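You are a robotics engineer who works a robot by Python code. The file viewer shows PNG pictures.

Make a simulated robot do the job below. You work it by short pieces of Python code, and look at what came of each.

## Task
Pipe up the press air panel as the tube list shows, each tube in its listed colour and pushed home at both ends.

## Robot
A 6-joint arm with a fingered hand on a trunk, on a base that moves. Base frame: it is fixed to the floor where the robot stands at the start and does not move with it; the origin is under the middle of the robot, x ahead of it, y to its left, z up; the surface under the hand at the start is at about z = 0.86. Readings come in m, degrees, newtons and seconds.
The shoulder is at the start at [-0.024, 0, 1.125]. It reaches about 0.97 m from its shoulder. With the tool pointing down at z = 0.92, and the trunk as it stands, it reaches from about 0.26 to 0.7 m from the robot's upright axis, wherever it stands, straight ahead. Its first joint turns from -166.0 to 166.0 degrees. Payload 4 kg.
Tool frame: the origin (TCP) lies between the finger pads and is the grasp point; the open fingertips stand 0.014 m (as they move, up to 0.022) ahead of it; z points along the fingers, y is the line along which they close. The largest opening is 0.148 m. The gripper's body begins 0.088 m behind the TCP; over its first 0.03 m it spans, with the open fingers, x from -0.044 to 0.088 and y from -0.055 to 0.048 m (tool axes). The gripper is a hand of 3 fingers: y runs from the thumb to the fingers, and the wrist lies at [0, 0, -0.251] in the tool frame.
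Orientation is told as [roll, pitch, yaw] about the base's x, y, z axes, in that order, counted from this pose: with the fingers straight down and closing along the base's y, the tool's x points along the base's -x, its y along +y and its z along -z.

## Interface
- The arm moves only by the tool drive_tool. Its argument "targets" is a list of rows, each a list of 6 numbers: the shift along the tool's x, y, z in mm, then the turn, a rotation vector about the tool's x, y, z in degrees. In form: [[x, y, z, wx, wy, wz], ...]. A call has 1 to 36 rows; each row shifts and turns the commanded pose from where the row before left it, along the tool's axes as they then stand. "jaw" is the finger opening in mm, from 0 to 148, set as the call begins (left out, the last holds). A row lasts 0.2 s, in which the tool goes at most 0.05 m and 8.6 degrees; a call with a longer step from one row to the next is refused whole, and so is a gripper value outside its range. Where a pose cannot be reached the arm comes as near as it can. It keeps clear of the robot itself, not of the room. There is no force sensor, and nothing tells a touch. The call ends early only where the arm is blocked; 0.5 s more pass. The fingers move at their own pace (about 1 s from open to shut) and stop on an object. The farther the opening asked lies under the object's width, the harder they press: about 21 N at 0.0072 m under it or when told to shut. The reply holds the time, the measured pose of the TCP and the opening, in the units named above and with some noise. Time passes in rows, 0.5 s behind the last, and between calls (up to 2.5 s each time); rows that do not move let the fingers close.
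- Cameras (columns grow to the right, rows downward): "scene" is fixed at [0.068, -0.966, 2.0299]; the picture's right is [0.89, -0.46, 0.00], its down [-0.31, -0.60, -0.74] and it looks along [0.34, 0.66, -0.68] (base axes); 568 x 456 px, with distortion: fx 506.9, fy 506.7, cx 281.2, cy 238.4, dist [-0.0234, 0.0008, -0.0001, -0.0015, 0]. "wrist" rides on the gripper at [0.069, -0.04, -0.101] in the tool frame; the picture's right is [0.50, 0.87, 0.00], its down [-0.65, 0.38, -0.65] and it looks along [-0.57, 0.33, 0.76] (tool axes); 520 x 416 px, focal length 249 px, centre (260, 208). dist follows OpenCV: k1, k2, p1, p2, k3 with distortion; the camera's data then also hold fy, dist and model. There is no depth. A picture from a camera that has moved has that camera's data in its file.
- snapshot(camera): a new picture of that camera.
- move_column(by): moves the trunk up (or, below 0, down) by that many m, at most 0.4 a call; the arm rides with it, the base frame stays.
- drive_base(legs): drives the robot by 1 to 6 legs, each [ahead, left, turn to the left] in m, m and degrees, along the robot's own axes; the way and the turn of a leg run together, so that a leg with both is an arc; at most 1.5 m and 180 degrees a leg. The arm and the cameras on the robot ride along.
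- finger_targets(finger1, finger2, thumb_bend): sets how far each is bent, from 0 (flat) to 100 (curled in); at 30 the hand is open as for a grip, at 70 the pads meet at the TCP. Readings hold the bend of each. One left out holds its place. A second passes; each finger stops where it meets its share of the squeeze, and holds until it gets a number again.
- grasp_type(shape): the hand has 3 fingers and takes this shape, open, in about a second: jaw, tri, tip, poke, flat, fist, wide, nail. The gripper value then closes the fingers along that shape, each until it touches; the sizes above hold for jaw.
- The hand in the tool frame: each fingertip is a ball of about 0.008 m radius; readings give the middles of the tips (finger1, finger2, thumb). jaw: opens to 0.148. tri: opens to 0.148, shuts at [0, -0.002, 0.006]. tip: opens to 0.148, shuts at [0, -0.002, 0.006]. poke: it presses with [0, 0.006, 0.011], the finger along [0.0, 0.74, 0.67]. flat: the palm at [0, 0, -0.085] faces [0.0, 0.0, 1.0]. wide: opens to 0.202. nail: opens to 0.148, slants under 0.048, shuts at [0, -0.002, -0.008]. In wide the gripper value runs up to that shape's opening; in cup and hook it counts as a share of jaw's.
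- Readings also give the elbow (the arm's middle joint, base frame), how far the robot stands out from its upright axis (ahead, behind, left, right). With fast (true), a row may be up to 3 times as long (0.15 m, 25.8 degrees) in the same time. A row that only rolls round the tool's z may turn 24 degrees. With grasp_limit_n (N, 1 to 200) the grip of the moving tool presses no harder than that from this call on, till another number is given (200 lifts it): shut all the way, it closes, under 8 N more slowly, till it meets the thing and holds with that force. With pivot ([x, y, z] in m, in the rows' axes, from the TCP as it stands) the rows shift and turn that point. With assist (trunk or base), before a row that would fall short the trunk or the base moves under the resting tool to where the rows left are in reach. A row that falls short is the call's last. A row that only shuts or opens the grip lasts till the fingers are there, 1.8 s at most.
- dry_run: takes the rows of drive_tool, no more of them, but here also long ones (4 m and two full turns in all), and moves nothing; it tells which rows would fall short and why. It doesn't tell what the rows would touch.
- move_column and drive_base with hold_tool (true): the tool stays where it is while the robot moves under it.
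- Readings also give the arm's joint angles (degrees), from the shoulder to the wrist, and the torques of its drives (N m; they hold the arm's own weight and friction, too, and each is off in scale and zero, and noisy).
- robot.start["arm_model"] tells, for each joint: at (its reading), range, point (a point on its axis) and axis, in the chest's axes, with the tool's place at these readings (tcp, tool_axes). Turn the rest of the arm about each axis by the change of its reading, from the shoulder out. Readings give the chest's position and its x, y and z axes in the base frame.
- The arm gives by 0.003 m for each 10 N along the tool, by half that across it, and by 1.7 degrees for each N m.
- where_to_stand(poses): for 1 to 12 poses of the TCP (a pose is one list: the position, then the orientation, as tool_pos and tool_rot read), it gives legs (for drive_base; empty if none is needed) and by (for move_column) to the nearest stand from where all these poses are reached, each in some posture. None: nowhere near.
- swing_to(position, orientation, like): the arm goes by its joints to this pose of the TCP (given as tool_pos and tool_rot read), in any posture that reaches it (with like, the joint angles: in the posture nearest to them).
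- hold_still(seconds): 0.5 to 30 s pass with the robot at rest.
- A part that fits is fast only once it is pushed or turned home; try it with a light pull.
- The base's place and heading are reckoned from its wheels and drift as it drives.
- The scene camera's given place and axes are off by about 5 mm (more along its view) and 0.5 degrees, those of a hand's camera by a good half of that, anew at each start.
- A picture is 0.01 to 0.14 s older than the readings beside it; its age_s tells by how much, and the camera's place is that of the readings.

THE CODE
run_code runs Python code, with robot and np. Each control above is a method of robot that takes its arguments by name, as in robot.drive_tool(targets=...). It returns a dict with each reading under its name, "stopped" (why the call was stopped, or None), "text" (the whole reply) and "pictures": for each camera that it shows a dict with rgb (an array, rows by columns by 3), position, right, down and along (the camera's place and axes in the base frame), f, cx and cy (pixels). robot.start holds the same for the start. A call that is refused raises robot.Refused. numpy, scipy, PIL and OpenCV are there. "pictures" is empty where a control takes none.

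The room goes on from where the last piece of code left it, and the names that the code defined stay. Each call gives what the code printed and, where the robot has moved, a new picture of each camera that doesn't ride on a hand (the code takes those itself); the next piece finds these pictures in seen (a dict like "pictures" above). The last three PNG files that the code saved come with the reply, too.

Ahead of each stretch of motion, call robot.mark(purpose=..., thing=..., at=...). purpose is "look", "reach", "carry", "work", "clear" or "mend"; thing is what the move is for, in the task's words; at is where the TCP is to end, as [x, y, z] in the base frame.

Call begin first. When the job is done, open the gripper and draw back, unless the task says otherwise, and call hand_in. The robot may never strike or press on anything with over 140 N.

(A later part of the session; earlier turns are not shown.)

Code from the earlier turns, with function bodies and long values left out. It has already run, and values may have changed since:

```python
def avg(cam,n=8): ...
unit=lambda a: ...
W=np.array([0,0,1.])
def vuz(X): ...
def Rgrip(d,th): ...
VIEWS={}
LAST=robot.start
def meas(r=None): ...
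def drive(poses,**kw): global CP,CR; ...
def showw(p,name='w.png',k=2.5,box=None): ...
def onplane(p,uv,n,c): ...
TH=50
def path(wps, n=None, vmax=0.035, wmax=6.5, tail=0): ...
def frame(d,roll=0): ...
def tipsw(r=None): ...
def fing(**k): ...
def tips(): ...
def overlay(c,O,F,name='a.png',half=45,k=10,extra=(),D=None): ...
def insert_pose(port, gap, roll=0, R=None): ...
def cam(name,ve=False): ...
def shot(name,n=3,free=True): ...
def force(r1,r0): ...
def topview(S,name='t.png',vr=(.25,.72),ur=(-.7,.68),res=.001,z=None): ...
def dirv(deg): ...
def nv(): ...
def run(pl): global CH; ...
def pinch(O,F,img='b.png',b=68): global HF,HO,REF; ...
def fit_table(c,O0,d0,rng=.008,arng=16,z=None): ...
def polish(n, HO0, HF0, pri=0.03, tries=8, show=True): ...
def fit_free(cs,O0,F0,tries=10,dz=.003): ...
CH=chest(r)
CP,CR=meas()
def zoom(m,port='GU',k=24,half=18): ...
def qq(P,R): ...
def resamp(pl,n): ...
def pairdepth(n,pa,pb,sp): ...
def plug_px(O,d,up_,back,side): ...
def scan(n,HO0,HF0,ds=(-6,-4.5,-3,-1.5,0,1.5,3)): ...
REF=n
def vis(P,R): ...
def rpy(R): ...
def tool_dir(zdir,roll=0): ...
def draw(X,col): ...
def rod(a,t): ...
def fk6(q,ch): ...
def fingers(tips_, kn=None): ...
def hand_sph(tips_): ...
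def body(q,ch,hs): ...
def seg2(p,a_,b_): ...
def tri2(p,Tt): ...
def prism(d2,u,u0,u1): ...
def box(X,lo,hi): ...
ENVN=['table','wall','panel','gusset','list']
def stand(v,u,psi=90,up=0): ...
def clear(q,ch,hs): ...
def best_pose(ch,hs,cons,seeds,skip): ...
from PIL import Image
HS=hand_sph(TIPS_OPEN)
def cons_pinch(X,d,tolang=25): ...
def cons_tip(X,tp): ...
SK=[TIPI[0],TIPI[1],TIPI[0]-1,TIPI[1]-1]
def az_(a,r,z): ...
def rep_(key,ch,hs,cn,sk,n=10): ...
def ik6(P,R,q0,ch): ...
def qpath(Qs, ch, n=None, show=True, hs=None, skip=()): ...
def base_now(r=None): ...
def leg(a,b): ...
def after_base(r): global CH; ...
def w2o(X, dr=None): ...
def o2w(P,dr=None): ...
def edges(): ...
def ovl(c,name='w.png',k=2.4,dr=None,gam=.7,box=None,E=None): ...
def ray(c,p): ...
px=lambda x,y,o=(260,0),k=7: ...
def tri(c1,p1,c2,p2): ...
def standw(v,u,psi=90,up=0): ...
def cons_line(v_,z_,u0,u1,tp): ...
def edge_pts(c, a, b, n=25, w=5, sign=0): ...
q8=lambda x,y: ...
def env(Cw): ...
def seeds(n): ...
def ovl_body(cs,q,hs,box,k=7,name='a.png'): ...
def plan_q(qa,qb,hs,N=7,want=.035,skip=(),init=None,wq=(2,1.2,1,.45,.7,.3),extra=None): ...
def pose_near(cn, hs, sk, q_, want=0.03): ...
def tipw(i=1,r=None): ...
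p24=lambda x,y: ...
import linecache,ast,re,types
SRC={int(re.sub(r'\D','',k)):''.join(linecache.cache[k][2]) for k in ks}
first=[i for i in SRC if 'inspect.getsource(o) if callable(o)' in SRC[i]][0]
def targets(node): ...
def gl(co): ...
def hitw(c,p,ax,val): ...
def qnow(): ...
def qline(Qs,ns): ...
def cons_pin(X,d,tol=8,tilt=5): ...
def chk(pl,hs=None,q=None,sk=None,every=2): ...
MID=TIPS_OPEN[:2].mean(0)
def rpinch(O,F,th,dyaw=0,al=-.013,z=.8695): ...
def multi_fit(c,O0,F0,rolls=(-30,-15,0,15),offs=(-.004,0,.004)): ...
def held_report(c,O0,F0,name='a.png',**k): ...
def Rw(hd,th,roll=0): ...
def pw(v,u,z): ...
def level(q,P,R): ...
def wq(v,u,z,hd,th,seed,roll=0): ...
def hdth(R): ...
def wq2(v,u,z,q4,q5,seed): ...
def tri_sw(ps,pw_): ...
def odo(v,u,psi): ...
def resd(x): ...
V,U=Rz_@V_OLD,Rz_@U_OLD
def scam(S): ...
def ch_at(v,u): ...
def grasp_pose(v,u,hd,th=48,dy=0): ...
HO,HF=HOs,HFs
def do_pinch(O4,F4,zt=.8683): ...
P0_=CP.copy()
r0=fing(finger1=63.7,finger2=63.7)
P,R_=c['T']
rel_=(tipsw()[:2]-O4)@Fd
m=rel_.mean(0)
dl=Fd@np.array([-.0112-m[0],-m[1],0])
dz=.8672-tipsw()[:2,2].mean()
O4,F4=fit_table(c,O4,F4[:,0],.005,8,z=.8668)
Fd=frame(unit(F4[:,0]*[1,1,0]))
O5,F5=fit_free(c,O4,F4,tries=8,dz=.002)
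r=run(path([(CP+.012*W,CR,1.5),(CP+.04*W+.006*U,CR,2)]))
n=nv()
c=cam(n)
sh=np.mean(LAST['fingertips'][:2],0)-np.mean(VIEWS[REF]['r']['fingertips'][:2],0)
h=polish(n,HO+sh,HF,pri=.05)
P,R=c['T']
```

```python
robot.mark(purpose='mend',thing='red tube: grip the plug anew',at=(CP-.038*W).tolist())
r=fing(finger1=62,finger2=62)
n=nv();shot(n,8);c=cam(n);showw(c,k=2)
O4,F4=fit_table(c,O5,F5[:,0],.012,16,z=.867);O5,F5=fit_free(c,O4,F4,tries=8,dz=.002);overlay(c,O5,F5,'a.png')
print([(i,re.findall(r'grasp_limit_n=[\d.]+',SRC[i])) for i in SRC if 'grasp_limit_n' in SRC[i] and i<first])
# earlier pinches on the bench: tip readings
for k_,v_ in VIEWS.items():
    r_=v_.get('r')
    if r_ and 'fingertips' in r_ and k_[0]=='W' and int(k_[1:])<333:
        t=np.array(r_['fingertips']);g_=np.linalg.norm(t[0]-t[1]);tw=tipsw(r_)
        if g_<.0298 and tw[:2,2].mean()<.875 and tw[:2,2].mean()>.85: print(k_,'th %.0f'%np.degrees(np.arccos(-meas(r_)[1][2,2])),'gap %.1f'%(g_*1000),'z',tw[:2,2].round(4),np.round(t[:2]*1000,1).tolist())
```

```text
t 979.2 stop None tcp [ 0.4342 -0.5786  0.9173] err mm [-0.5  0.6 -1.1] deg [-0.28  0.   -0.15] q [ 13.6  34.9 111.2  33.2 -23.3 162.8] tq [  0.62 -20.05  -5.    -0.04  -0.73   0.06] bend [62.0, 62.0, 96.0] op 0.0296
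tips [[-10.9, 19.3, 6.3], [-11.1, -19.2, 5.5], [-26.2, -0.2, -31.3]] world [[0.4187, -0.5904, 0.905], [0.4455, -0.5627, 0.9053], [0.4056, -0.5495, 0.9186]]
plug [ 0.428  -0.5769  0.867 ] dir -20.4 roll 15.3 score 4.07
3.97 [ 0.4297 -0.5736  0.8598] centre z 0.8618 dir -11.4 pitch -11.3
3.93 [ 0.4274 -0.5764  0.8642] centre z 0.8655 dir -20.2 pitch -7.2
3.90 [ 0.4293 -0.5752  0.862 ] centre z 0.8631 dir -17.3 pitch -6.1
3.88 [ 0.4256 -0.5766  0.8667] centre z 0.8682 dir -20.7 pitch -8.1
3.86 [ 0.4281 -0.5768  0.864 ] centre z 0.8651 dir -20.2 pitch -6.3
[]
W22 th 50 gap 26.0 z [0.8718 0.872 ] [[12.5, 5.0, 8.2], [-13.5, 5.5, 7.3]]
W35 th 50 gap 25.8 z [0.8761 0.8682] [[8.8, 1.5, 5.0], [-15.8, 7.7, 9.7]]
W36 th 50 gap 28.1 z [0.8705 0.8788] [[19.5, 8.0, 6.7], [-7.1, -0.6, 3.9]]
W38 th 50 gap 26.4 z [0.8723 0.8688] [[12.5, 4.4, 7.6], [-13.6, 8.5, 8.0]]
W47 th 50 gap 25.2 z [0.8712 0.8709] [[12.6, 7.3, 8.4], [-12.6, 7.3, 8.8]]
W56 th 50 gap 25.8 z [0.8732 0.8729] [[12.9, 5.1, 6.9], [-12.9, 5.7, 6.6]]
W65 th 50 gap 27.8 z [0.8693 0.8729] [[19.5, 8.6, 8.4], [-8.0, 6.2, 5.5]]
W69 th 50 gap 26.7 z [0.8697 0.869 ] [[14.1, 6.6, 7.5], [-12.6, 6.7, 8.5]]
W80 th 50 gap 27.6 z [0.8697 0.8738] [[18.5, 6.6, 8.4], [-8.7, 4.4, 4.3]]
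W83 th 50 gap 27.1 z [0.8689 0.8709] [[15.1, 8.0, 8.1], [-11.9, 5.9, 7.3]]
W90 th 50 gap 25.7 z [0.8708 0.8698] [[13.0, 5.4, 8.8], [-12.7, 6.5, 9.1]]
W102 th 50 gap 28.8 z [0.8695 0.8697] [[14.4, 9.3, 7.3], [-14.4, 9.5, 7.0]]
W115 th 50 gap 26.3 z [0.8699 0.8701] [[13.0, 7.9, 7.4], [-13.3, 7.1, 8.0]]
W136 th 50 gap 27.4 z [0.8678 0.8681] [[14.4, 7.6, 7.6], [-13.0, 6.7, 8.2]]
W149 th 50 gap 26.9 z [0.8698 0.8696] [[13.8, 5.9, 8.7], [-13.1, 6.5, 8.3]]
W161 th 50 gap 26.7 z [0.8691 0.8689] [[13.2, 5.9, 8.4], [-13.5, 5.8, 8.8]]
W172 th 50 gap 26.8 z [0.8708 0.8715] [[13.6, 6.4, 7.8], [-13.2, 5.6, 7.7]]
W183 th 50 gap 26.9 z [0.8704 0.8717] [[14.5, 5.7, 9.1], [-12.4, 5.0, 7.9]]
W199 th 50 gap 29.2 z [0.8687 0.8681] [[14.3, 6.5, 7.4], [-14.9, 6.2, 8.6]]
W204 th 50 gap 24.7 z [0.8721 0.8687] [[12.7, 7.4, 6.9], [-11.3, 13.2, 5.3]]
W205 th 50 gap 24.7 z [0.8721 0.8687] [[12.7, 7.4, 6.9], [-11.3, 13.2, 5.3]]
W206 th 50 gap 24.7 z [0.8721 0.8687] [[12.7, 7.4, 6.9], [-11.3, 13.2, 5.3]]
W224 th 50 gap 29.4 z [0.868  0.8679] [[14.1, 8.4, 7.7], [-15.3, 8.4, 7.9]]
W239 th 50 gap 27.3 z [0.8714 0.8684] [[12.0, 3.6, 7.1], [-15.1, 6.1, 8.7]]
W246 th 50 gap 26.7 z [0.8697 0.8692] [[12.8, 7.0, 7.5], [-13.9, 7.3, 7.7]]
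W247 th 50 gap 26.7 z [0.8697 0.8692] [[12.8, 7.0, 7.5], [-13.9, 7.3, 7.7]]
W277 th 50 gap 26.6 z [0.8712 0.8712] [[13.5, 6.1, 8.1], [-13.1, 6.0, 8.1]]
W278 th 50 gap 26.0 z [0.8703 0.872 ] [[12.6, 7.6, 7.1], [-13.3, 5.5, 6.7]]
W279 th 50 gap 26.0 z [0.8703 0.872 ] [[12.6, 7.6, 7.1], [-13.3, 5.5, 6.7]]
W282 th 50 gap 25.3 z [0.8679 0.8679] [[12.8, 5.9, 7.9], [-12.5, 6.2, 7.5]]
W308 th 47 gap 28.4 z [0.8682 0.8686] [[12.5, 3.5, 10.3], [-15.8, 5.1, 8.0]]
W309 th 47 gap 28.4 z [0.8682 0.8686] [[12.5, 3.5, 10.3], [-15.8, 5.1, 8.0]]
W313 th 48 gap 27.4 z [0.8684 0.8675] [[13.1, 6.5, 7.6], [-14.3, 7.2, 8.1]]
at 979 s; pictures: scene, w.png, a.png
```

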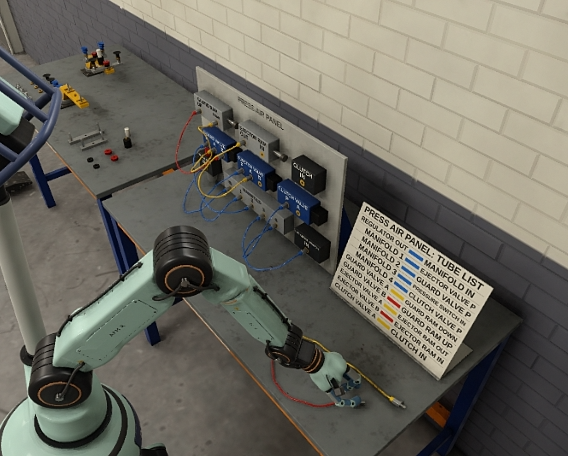

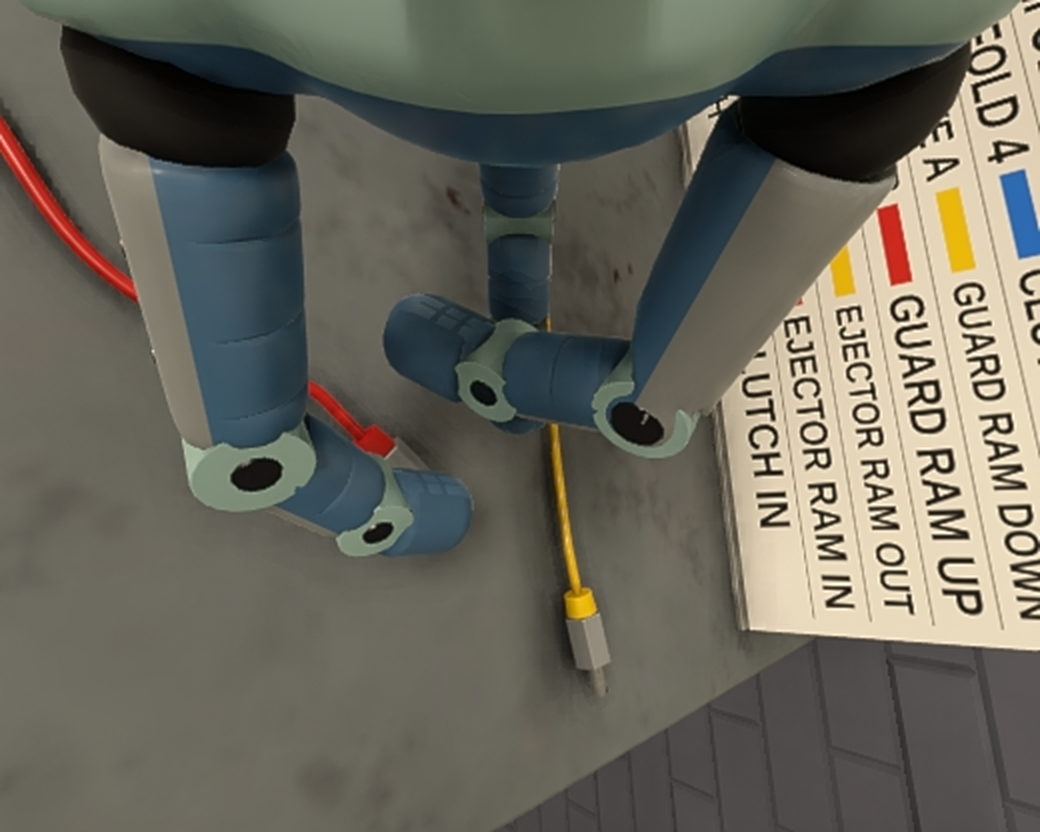

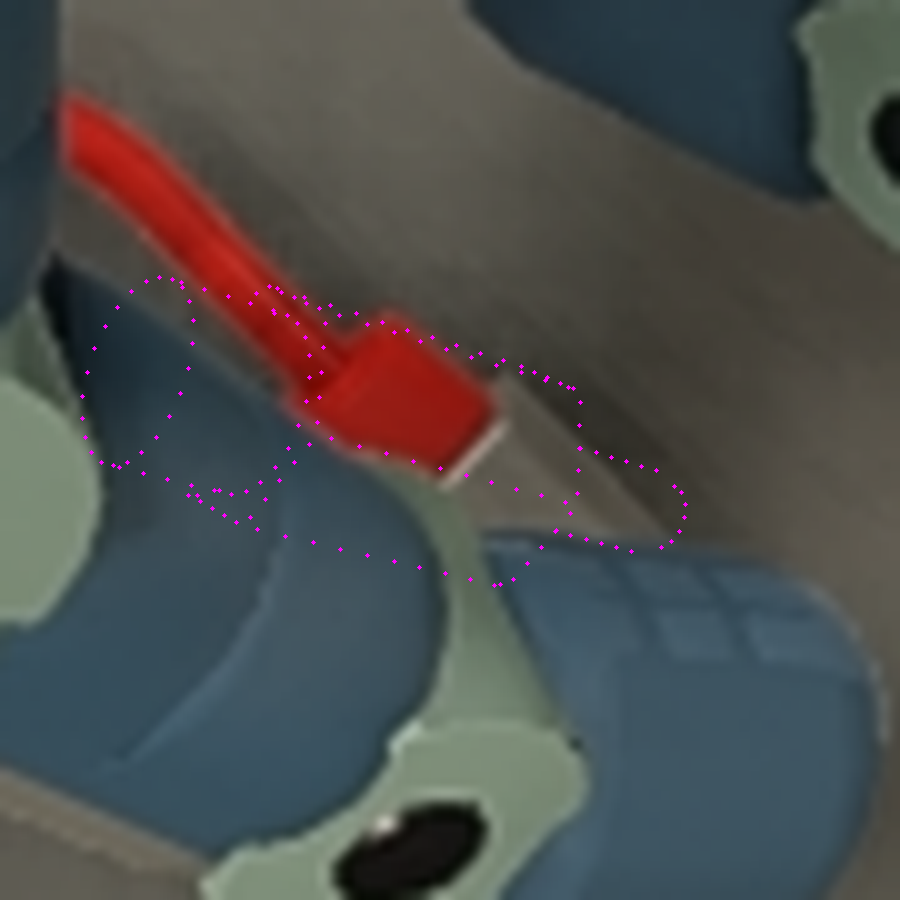

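```python
unrot=lambda x,y,k=2:(519-(x/k-.5),415-(y/k-.5))
rear=onplane(c,unrot(366,433),W,.867);tb=onplane(c,unrot(315,388),W,.864);print(vuz(rear),vuz(tb))
O=rear+.028*dirv(-42);O4,F4=fit_table(c,O,dirv(-42),.002,6,z=.867);overlay(c,O4,F4,'b.png')
d=dirv(-43);R=Rgrip(dirv(-45),50);Pg=O-.0112*d-R@MID;Pg[2]=.872-(R@MID)[2]
pl=path([(Pg+.016*W,R,2),(Pg,R,2)]);chk(pl[-1:])
r0=LAST;r=run(pl);tips()
n=nv();shot(n,6,free=False);c=cam(n);O4,F4=fit_table(c,O,d,.006,12,z=.867);overlay(c,O4,F4,'a.png');Fd=frame(unit(F4[:,0]*[1,1,0]));print('tips rel',np.round((tipsw()[:2]-O4)@Fd*1000,1).tolist(),force(r,r0))
```

```text
[ 0.4153 -0.567   0.867 ] [ 0.4006 -0.5534  0.864 ]
plug [ 0.4351 -0.5868  0.867 ] dir -41.8 roll 15.9 score 3.86
[ 14  40 112  26 -30 170] [ 0.428 -0.581  0.884]  [ 15 566 384 432 185]
t 980.7 stop None tcp [ 0.4288 -0.5803  0.8842] err mm [-0.7 -0.1 -0. ] deg [ 0.07 -0.07 -0.25] q [ 13.8  39.5 112.1  26.1 -29.9 170.4] tq [  0.64 -20.64  -4.12  -0.04  -0.77   0.11] bend [62.0, 62.0, 96.0] op 0.0281
tips [[-10.9, 19.3, 6.3], [-11.1, -19.2, 5.5], [-26.0, 0.5, -29.4]] world [[0.4136, -0.5924, 0.8718], [0.4404, -0.5647, 0.8722], [0.4008, -0.5528, 0.8832]]
plug [ 0.4338 -0.5869  0.867 ] dir -42.8 roll -17.1 score 7.6
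tips rel [[-11.1, -17.8, 4.8], [-10.2, 20.7, 5.2]] [-2.4338  1.7437  2.4191]
at 981 s; pictures: scene, b.png, a.png
```

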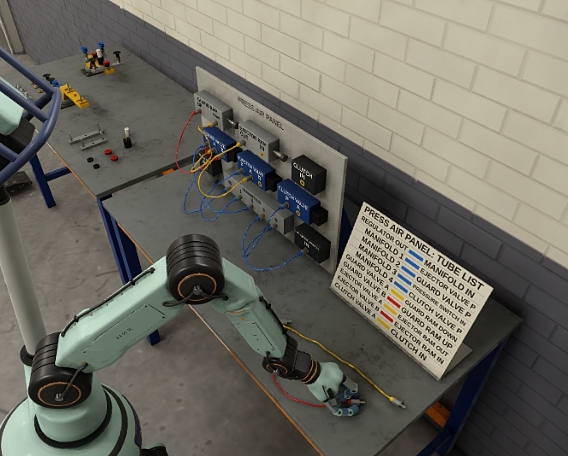

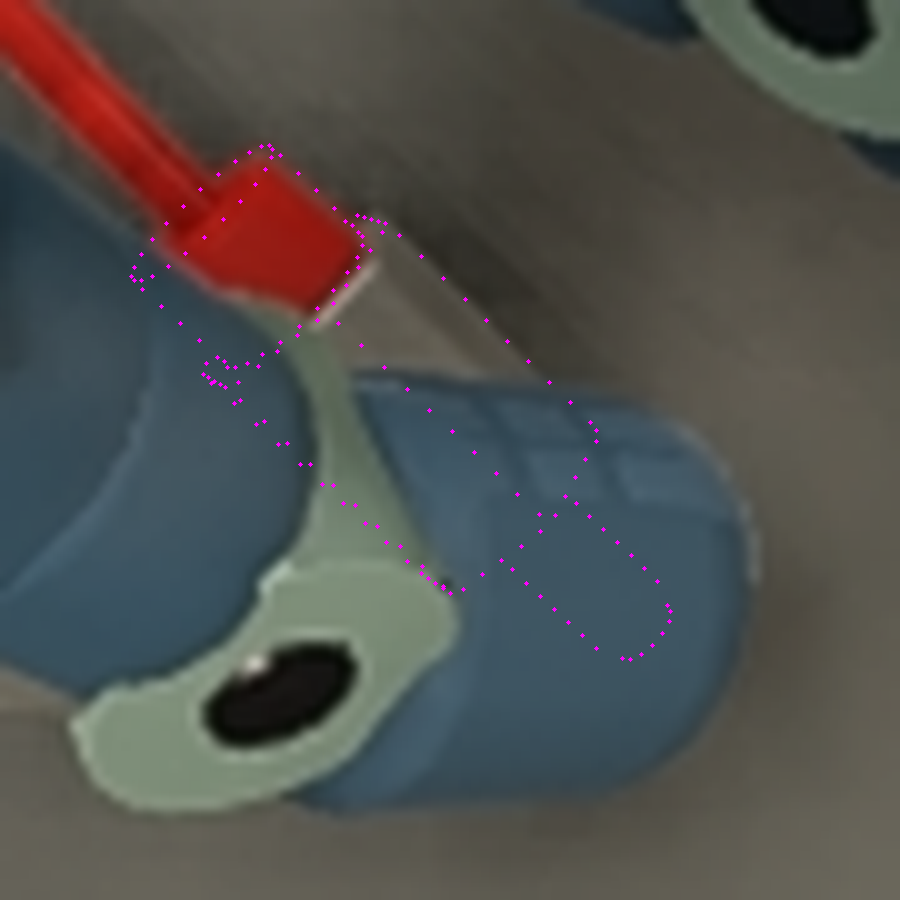

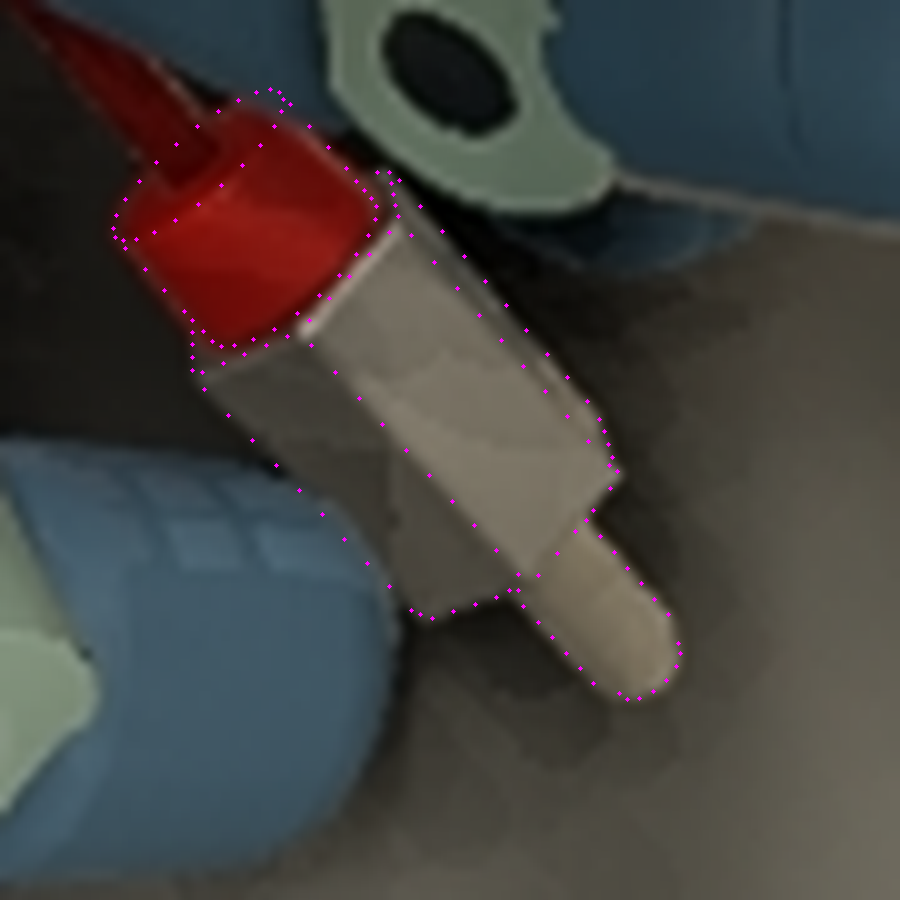

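```python
n=nv();shot(n,6,free=False);c=cam(n);O5,F5=fit_free(c,O4,F4,tries=8);overlay(c,O5,F5,'a.png');showw(VIEWS[n],'b.png',2)
print('old',np.round(vuz(O4),4),np.round(vuz(F4[:,0]),3))
print('tips rel',np.round((tipsw()[:2]-O4)@Fd*1000,1).tolist());tips();print(np.round(vuz(CP),4),np.round(vuz(meas()[0]),4),TH)
S=avg('scene',3);topview(S)
```

```text
7.25 [ 0.4335 -0.5869  0.8674] centre z 0.8673 dir -42.9 pitch 0.2
7.24 [ 0.4335 -0.5869  0.8674] centre z 0.8674 dir -42.8 pitch 0.2
7.24 [ 0.4334 -0.5869  0.8675] centre z 0.8675 dir -42.8 pitch 0.2
7.24 [ 0.4333 -0.5869  0.8676] centre z 0.8676 dir -42.8 pitch 0.1
7.24 [ 0.4334 -0.5869  0.8675] centre z 0.8674 dir -42.9 pitch 0.2
old [ 0.4338 -0.5869  0.867 ] [ 0.734 -0.679  0.   ]
tips rel [[-11.1, -17.8, 4.8], [-10.2, 20.7, 5.2]]
tips [[-10.9, 19.3, 6.3], [-11.1, -19.2, 5.5], [-26.0, 0.5, -29.4]] world [[0.4136, -0.5924, 0.8718], [0.4404, -0.5647, 0.8722], [0.4008, -0.5528, 0.8832]]
[ 0.4295 -0.5803  0.8842] [ 0.4288 -0.5803  0.8842] 50
at 981 s; pictures: a.png, b.png, t.png
```

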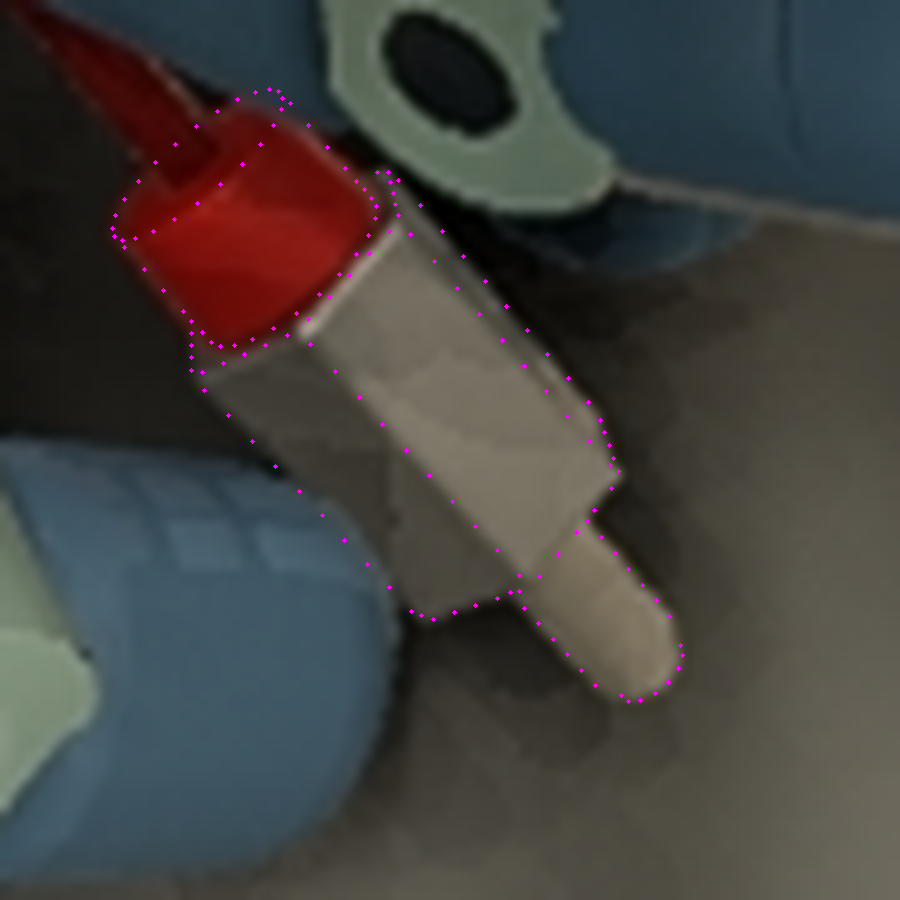

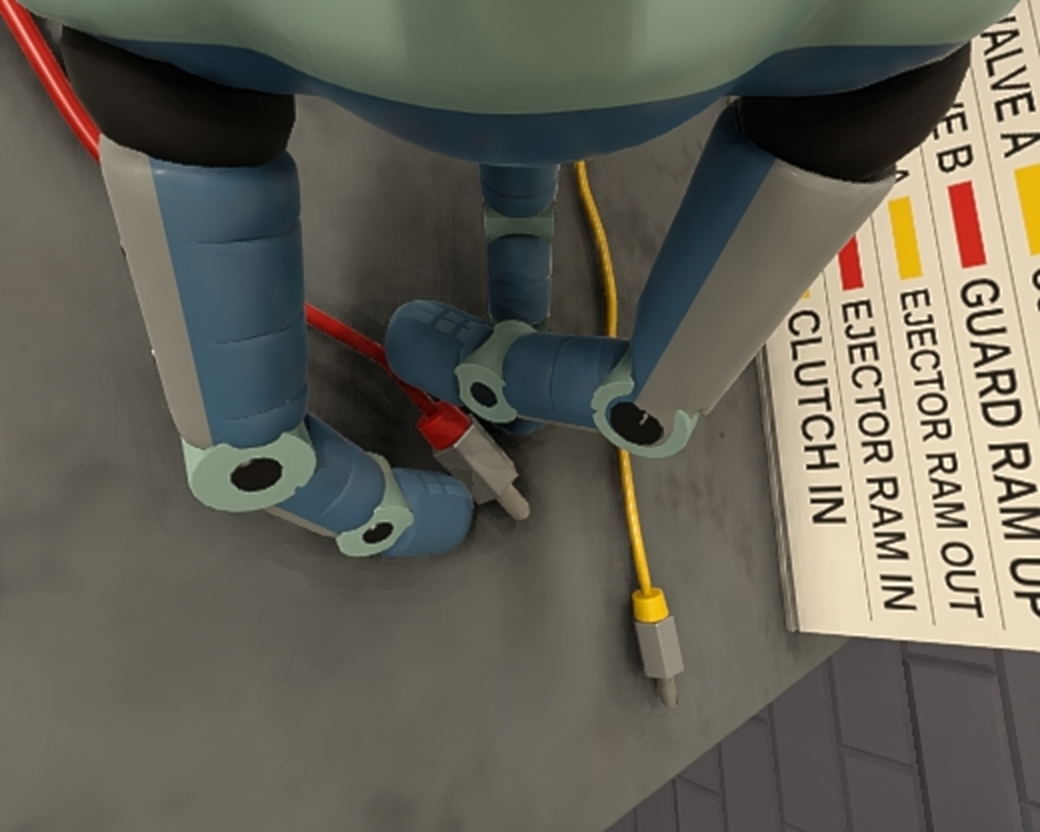

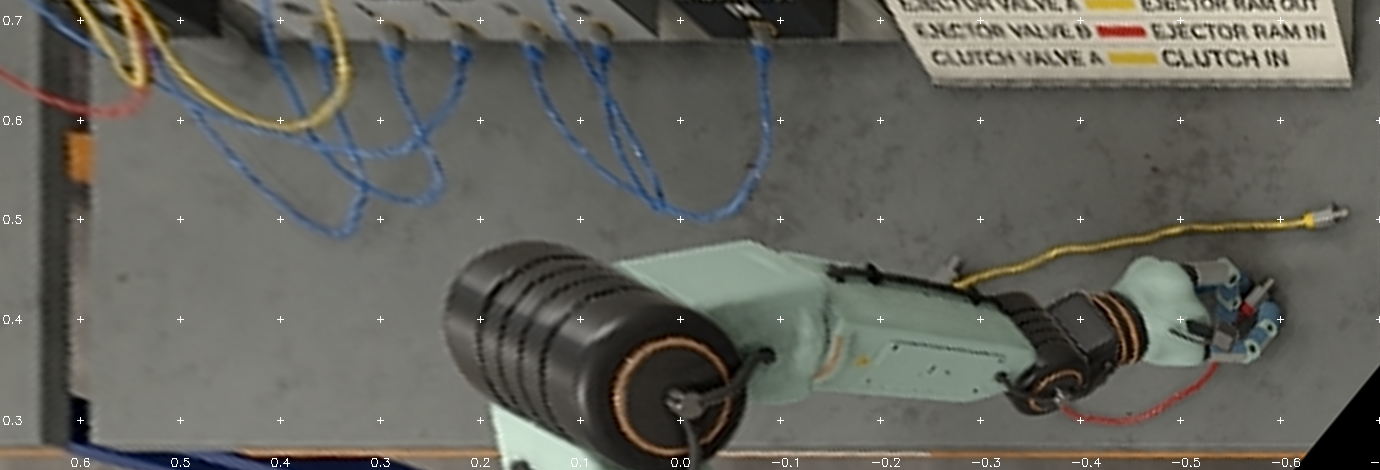

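```python
O4,F4=O5,F5
robot.mark(purpose='reach',thing='red tube, first end',at=[float(x) for x in CP-.003*W])
dl=Fd@np.array([-.0002,-.0014,-.0018])
r=drive([(CP+.6*dl,CR),(CP+dl,CR)]);print('tips rel',np.round((tipsw()[:2]-O4)@Fd*1000,1).tolist())
do_pinch(O4,F4,zt=.8688)
showw(VIEWS[REF],'a.png',2)
```

```text
t 981.1 stop None tcp [ 0.4293 -0.5812  0.8827] err mm [ 0.9 -0.   0.3] deg [ 0.07 -0.07 -0.25] q [ 14.   39.7 111.9  25.9 -29.9 170.6] tq [  0.94 -20.8   -4.43  -0.06  -0.74   0.1 ] bend [62.0, 62.0, 97.0] op 0.028
tips rel [[-10.0, -17.8, 2.9], [-9.1, 20.7, 3.3]]
t 982.1 stop None tcp [ 0.4294 -0.5811  0.8828] err mm [0.9 0.1 0.4] deg [-0.14 -0.14 -0.05] q [ 14.   39.7 111.9  25.9 -29.9 170.6] tq [  0.66 -20.69  -4.24   0.03  -0.77   0.09] bend [65.0, 65.0, 96.0] op 0.0277
tips [[-9.5, 15.3, 5.2], [-8.2, -15.2, 6.5], [-26.0, 0.5, -29.4]] world [[0.4171, -0.5904, 0.8722], [0.4399, -0.5701, 0.8723], [0.4013, -0.5537, 0.8816]]
0.8722101991617308 -0.003410199161730798
t 982.9 stop None tcp [ 0.4272 -0.5821  0.8798] err mm [-1.2 -0.9  0.8] deg [-0.14 -0.14 -0.05] q [ 13.9  40.1 112.   25.6 -30.3 170.9] tq [  0.33 -20.26  -4.23   0.    -0.7    0.06] bend [65.0, 65.0, 96.0] op 0.0278
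settled [[-10.6, -15.9, 1.8], [-7.6, 14.5, 2.0]] [ 0.5347  0.082  -0.607 ]
t 983.9 stop None tcp [ 0.4272 -0.5821  0.8797] err mm [-1.2 -0.9  0.7] deg [-0.   -0.14 -0.15] q [ 13.9  40.1 112.   25.6 -30.3 170.9] tq [  0.59 -20.4   -4.52   0.01  -0.81   0.07] bend [65.0, 66.0, 97.0] op 0.0302
tips [[-4.8, 13.6, 8.4], [-6.1, -13.3, 7.7], [-26.0, 0.5, -29.4]] world [[0.42, -0.594, 0.8706], [0.4381, -0.5741, 0.8701], [0.3992, -0.5546, 0.8786]]
tip distance 26.9
held: score 8.04 pitch up -0.6 yaw left 4.5 roll -27.5; pinch in plug frame [-9.  -0.2  2.4] tip(tool) [ 7.3 -0.7 27.1] spread [0.0, 0.7, 0.8, 0.7]
at 984 s; pictures: scene, b.png, a.png
```

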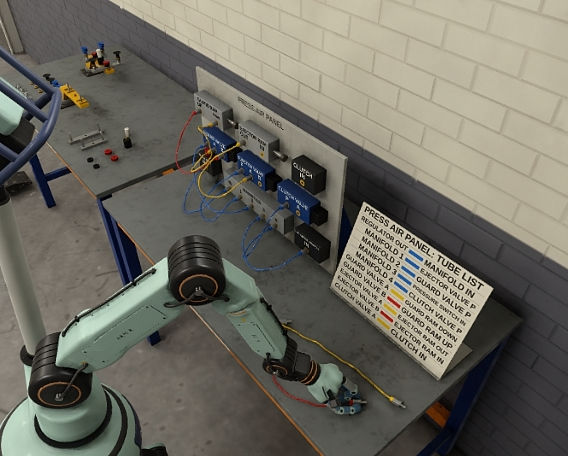

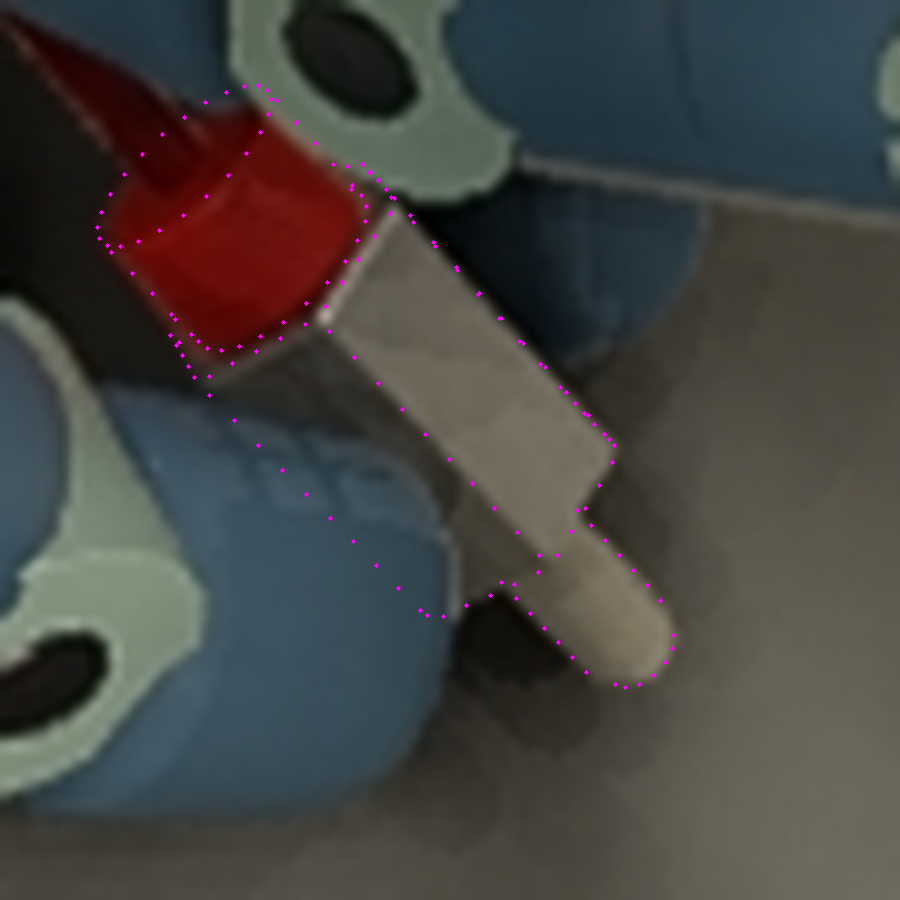

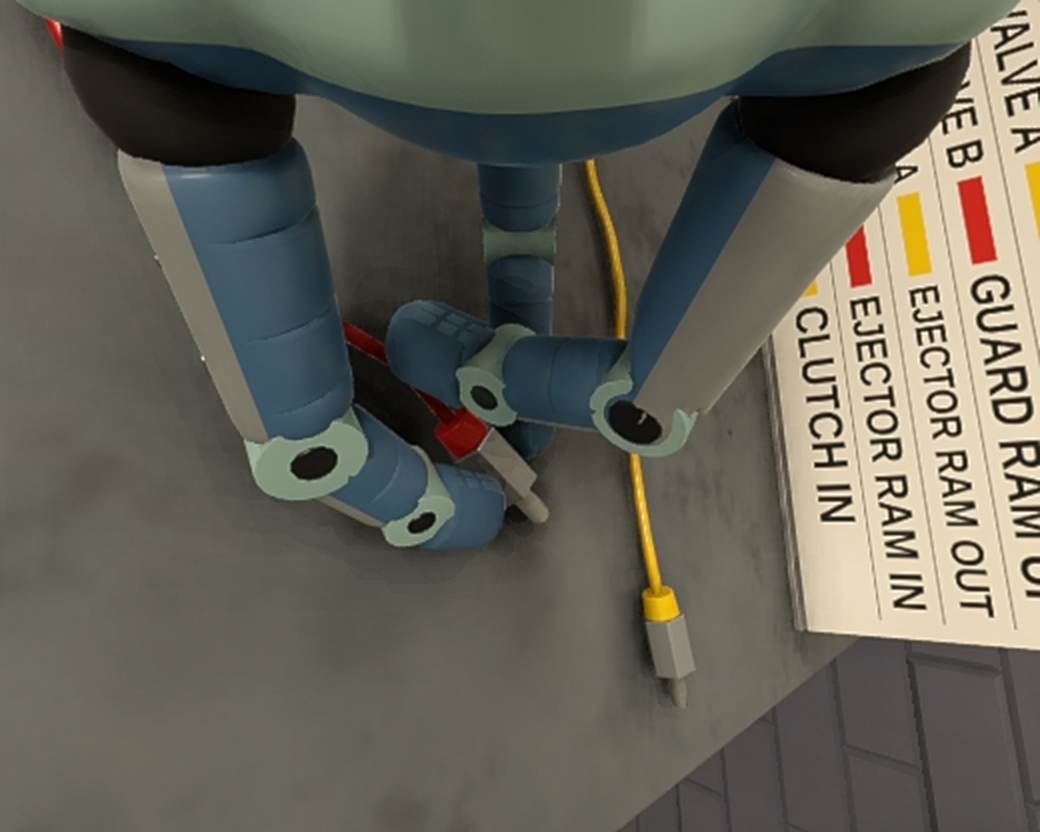

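```python
Pg,Rg=insert_pose('EB',.013,0)
robot.mark(purpose='carry',thing='red tube to EJECTOR VALVE B',at=[float(x) for x in Pg])
R1=Rgrip(dirv(-46),TH)
r=run(path([(CP+.012*W+.001*U,CR,1.5),(CP+.05*W+.012*U+.002*V,CR,2)]));tips()
n=nv();shot(n,8);c=cam(n);h=polish(n,HO,HF,pri=.05);P,R=c['T'];overlay(c,P+R@h[0],R@h[1],'a.png');showw(VIEWS[n],'b.png',2)
S=avg('scene',3);topview(S)
```

```text
t 985.4 stop None tcp [ 0.4325 -0.5693  0.9297] err mm [ 2.1 -0.1  0.7] deg [ 0.   -0.14  0.05] q [ 12.6  33.2 113.7  32.5 -26.1 164.4] tq [  0.45 -19.79  -4.62   0.04  -0.74   0.02] bend [66.0, 65.0, 97.0] op 0.0297
tips [[-4.1, 13.0, 6.7], [-8.1, -13.2, 7.8], [-26.0, 0.5, -29.4]] world [[0.4251, -0.5802, 0.9222], [0.4424, -0.5605, 0.9185], [0.4044, -0.5419, 0.9286]]
 7.19 pitch 1.0 yaw 4.5 [-10.9  -0.1   4.5] [ 6.7 -2.1 28.7]
 7.12 pitch 0.9 yaw 4.5 [-10.6   0.2   4. ] [ 6.8 -1.8 28.2]
 7.12 pitch -0.4 yaw 4.9 [-10.5   0.    4.2] [ 6.2 -2.2 28.6]
 7.05 pitch -2.5 yaw 6.4 [-10.2   0.8   3. ] [ 6.1 -2.  28.1]
at 987 s; pictures: scene, a.png, b.png, t.png
```

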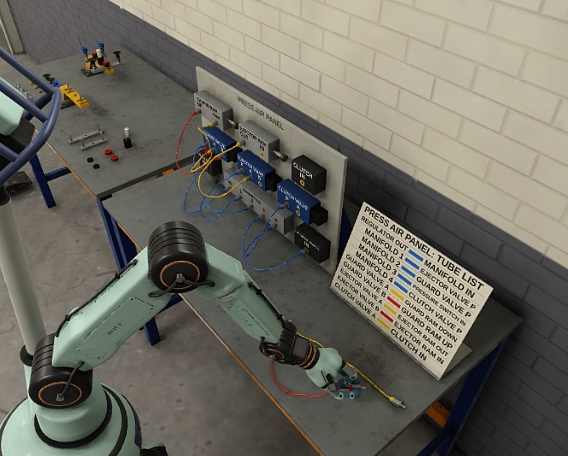

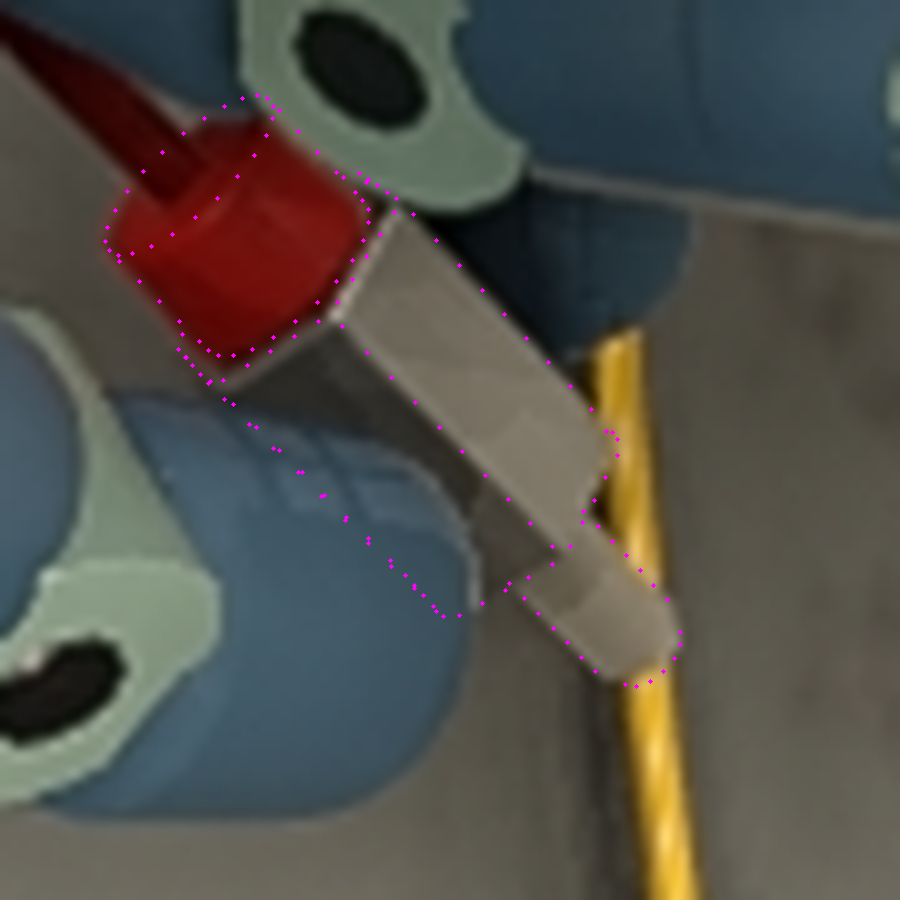

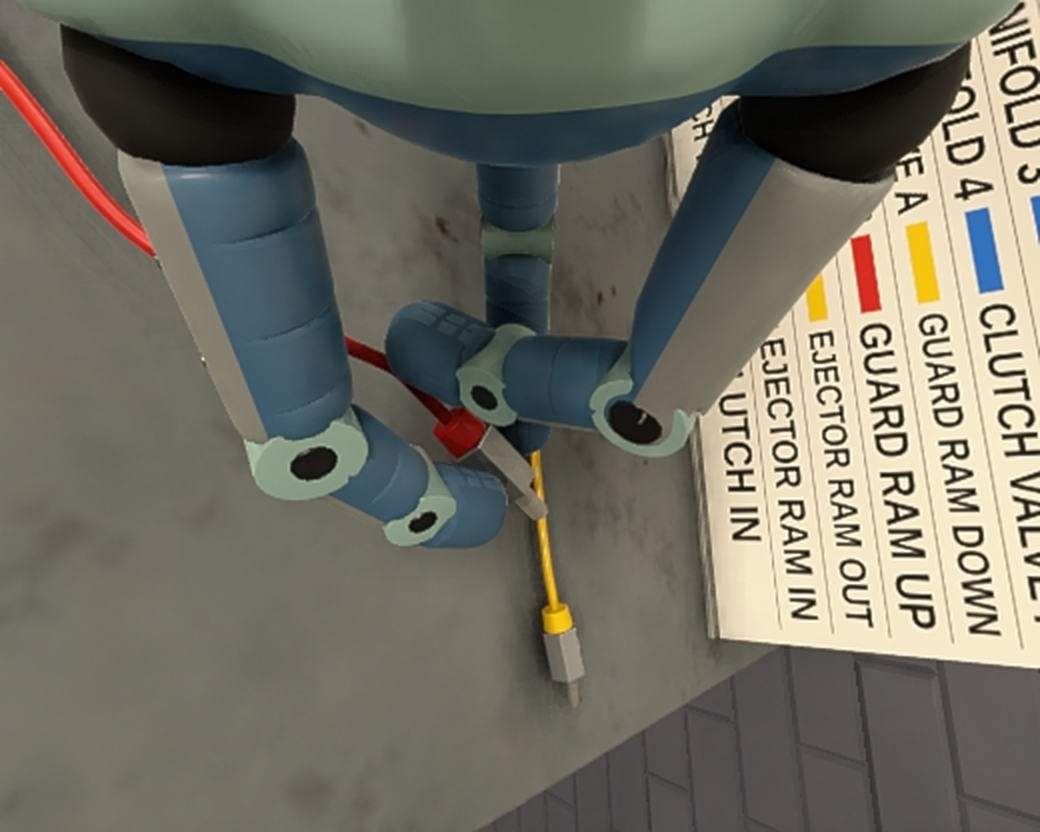

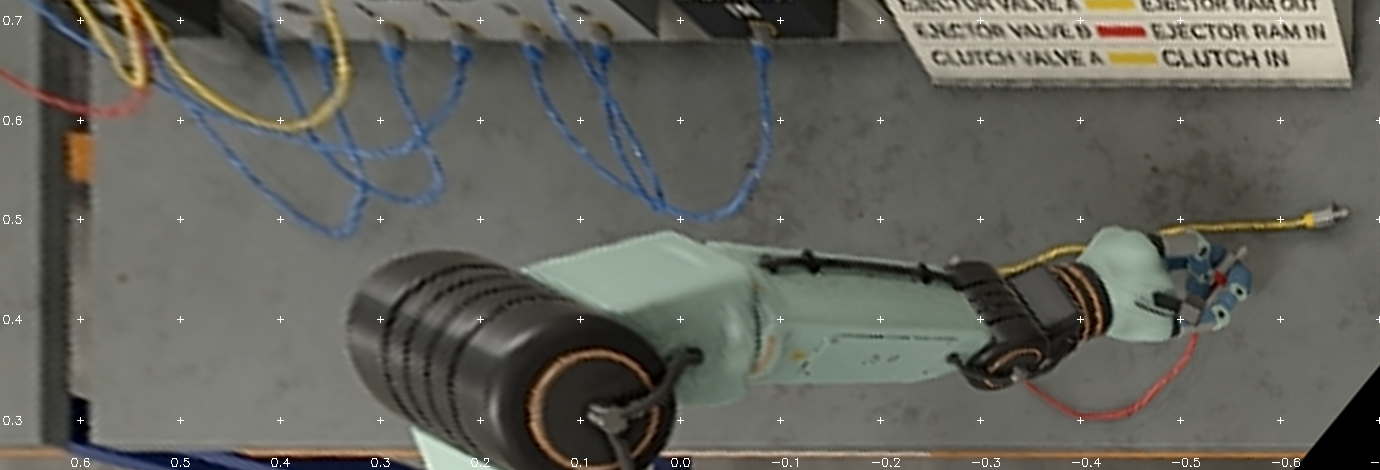

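```python
HO,HF=h;REF=n
print(ENVN)
q0=qnow();Q=[q0]
for w in [(.45,-.46,1.10,-42,50),(.48,-.32,1.23,-30,50),(.49,-.24,1.30,-20,50),(.49,-.15,1.305,-10,50),(.49,-.09,1.265,-5,50),(.49,0,1.23,0,50),(.49,.09,1.18,0,50),(.54,.09,1.09,0,50)]:
    Q.append(wq(*w,Q[-1]))
print()
Q=[q0]
for w in [(.45,-.46,1.10,-35,50),(.48,-.32,1.23,-10,50),(.48,-.24,1.30,10,50),(.47,-.12,1.305,20,50),(.47,-.05,1.265,20,50),(.47,0.03,1.23,20,50),(.47,.12,1.18,20,50),(.54,.09,1.09,0,50)]:
    Q.append(wq(*w,Q[-1]))
```

```text
['table', 'wall', 'panel', 'gusset', 'list']
(0.45, -0.46, 1.1, -42, 50) [  0  11 114  93 -22 107]  [231 545 288 331 234]
(0.48, -0.32, 1.23, -30, 50) [-16   2 103 127 -33  69]  [361 518 208 239 256]
(0.49, -0.24, 1.3, -20, 50) [-24   0  94 139 -40  53]  [404 512 186 220 279]
(0.49, -0.15, 1.305, -10, 50) [-32   1  93 139 -40  50]  [401 515 189 219 300]
(0.49, -0.09, 1.265, -5, 50) [-38   4  96 133 -36  57]  [396 517 191 216 305]
(0.49, 0, 1.23, 0, 50) [-46  11  94 126 -36  66]  [361 519 193 245 343]
(0.49, 0.09, 1.18, 0, 50) [-54  21  88 118 -40  79]  [311 519 193 302 395]
(0.54, 0.09, 1.09, 0, 50) [-50  32  85 109 -33  88]  [221 469 143 254 348]

(0.45, -0.46, 1.1, -35, 50) [  3  10 116  83 -15 110]  [231 547 295 337 236]
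(0.48, -0.32, 1.23, -10, 50) [ -7  -1 107 169 -17  12]  [361 525 214 249 263]
(0.48, -0.24, 1.3, 10, 50) [ -9  -3  98 200 -31 -28]  [407 525 203 238 290]
(0.47, -0.12, 1.305, 20, 50) [-23  -3  97 192 -30 -20]  [405 532 206 234 318]
(0.47, -0.05, 1.265, 20, 50) [-33   0 100 175 -23   1]  [396 532 206 238 333]
(0.47, 0.03, 1.23, 20, 50) [-42   7  99 150 -21  30]  [361 532 206 270 367]
(0.47, 0.12, 1.18, 20, 50) [-51  17  95 127 -22  58]  [311 532 206 305 412]
(0.54, 0.09, 1.09, 0, 50) [-50  32  85 109 -33  88]  [221 469 143 254 348]
at 987 s; pictures: none, as the robot has not moved
```

```python
Q=[qnow()]
for w in [(.455,-.46,1.09,-42,50),(.485,-.33,1.215,-30,50)]: Q.append(wq(*w,Q[-1]))
pl,QQ=qpath(Q,CH,n=14,hs=HS,skip=SK,show=False)
r=run(pl);tips()
n=nv();shot(n,4);c=cam(n);h=polish(n,HO,HF,pri=.05,tries=6);P,R=c['T'];overlay(c,P+R@h[0],R@h[1],'a.png');showw(VIEWS[n],'b.png',2)
S=avg('scene',3);Image.fromarray(np.clip(S['rgb'],0,255).astype(np.uint8)[180:440,170:430]).resize((1040,1040),Image.BICUBIC).save('c.png')
```

```text
(0.455, -0.46, 1.09, -42, 50) [ -1  13 114  90 -22 110]  [221 540 284 327 225]
(0.485, -0.33, 1.215, -30, 50) [-14   3 104 125 -31  70]  [346 513 206 239 246]
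t 990.0 stop None tcp [ 0.4866 -0.3267  1.2147] err mm [-0.3  2.8 -0.3] deg [ 0.17 -0.1  -0.25] q [-14.9   3.3 104.2 124.8 -31.2  71.2] tq [ -0.34 -14.2   -7.59  -0.29   0.39   0.02] bend [66.0, 65.0, 95.0] op 0.0297
tips [[-4.1, 13.0, 6.7], [-8.9, -12.9, 8.6], [-26.0, 0.5, -29.4]] world [[0.4822, -0.3392, 1.2072], [0.4939, -0.316, 1.2024], [0.4525, -0.3074, 1.2137]]
 7.51 pitch 1.7 yaw 5.5 [-11.2  -0.5   5. ] [ 6.3 -2.8 29.5]
 7.51 pitch 1.0 yaw 5.7 [-10.7  -0.1   4.1] [ 6.4 -2.5 28.8]
 7.46 pitch -0.3 yaw 6.5 [-10.9   0.    3.8] [ 6.3 -2.8 29. ]
 7.43 pitch -0.8 yaw 6.3 [-10.9   0.1   4. ] [ 6.  -2.6 29.2]
at 991 s; pictures: scene, a.png, b.png, c.png
```

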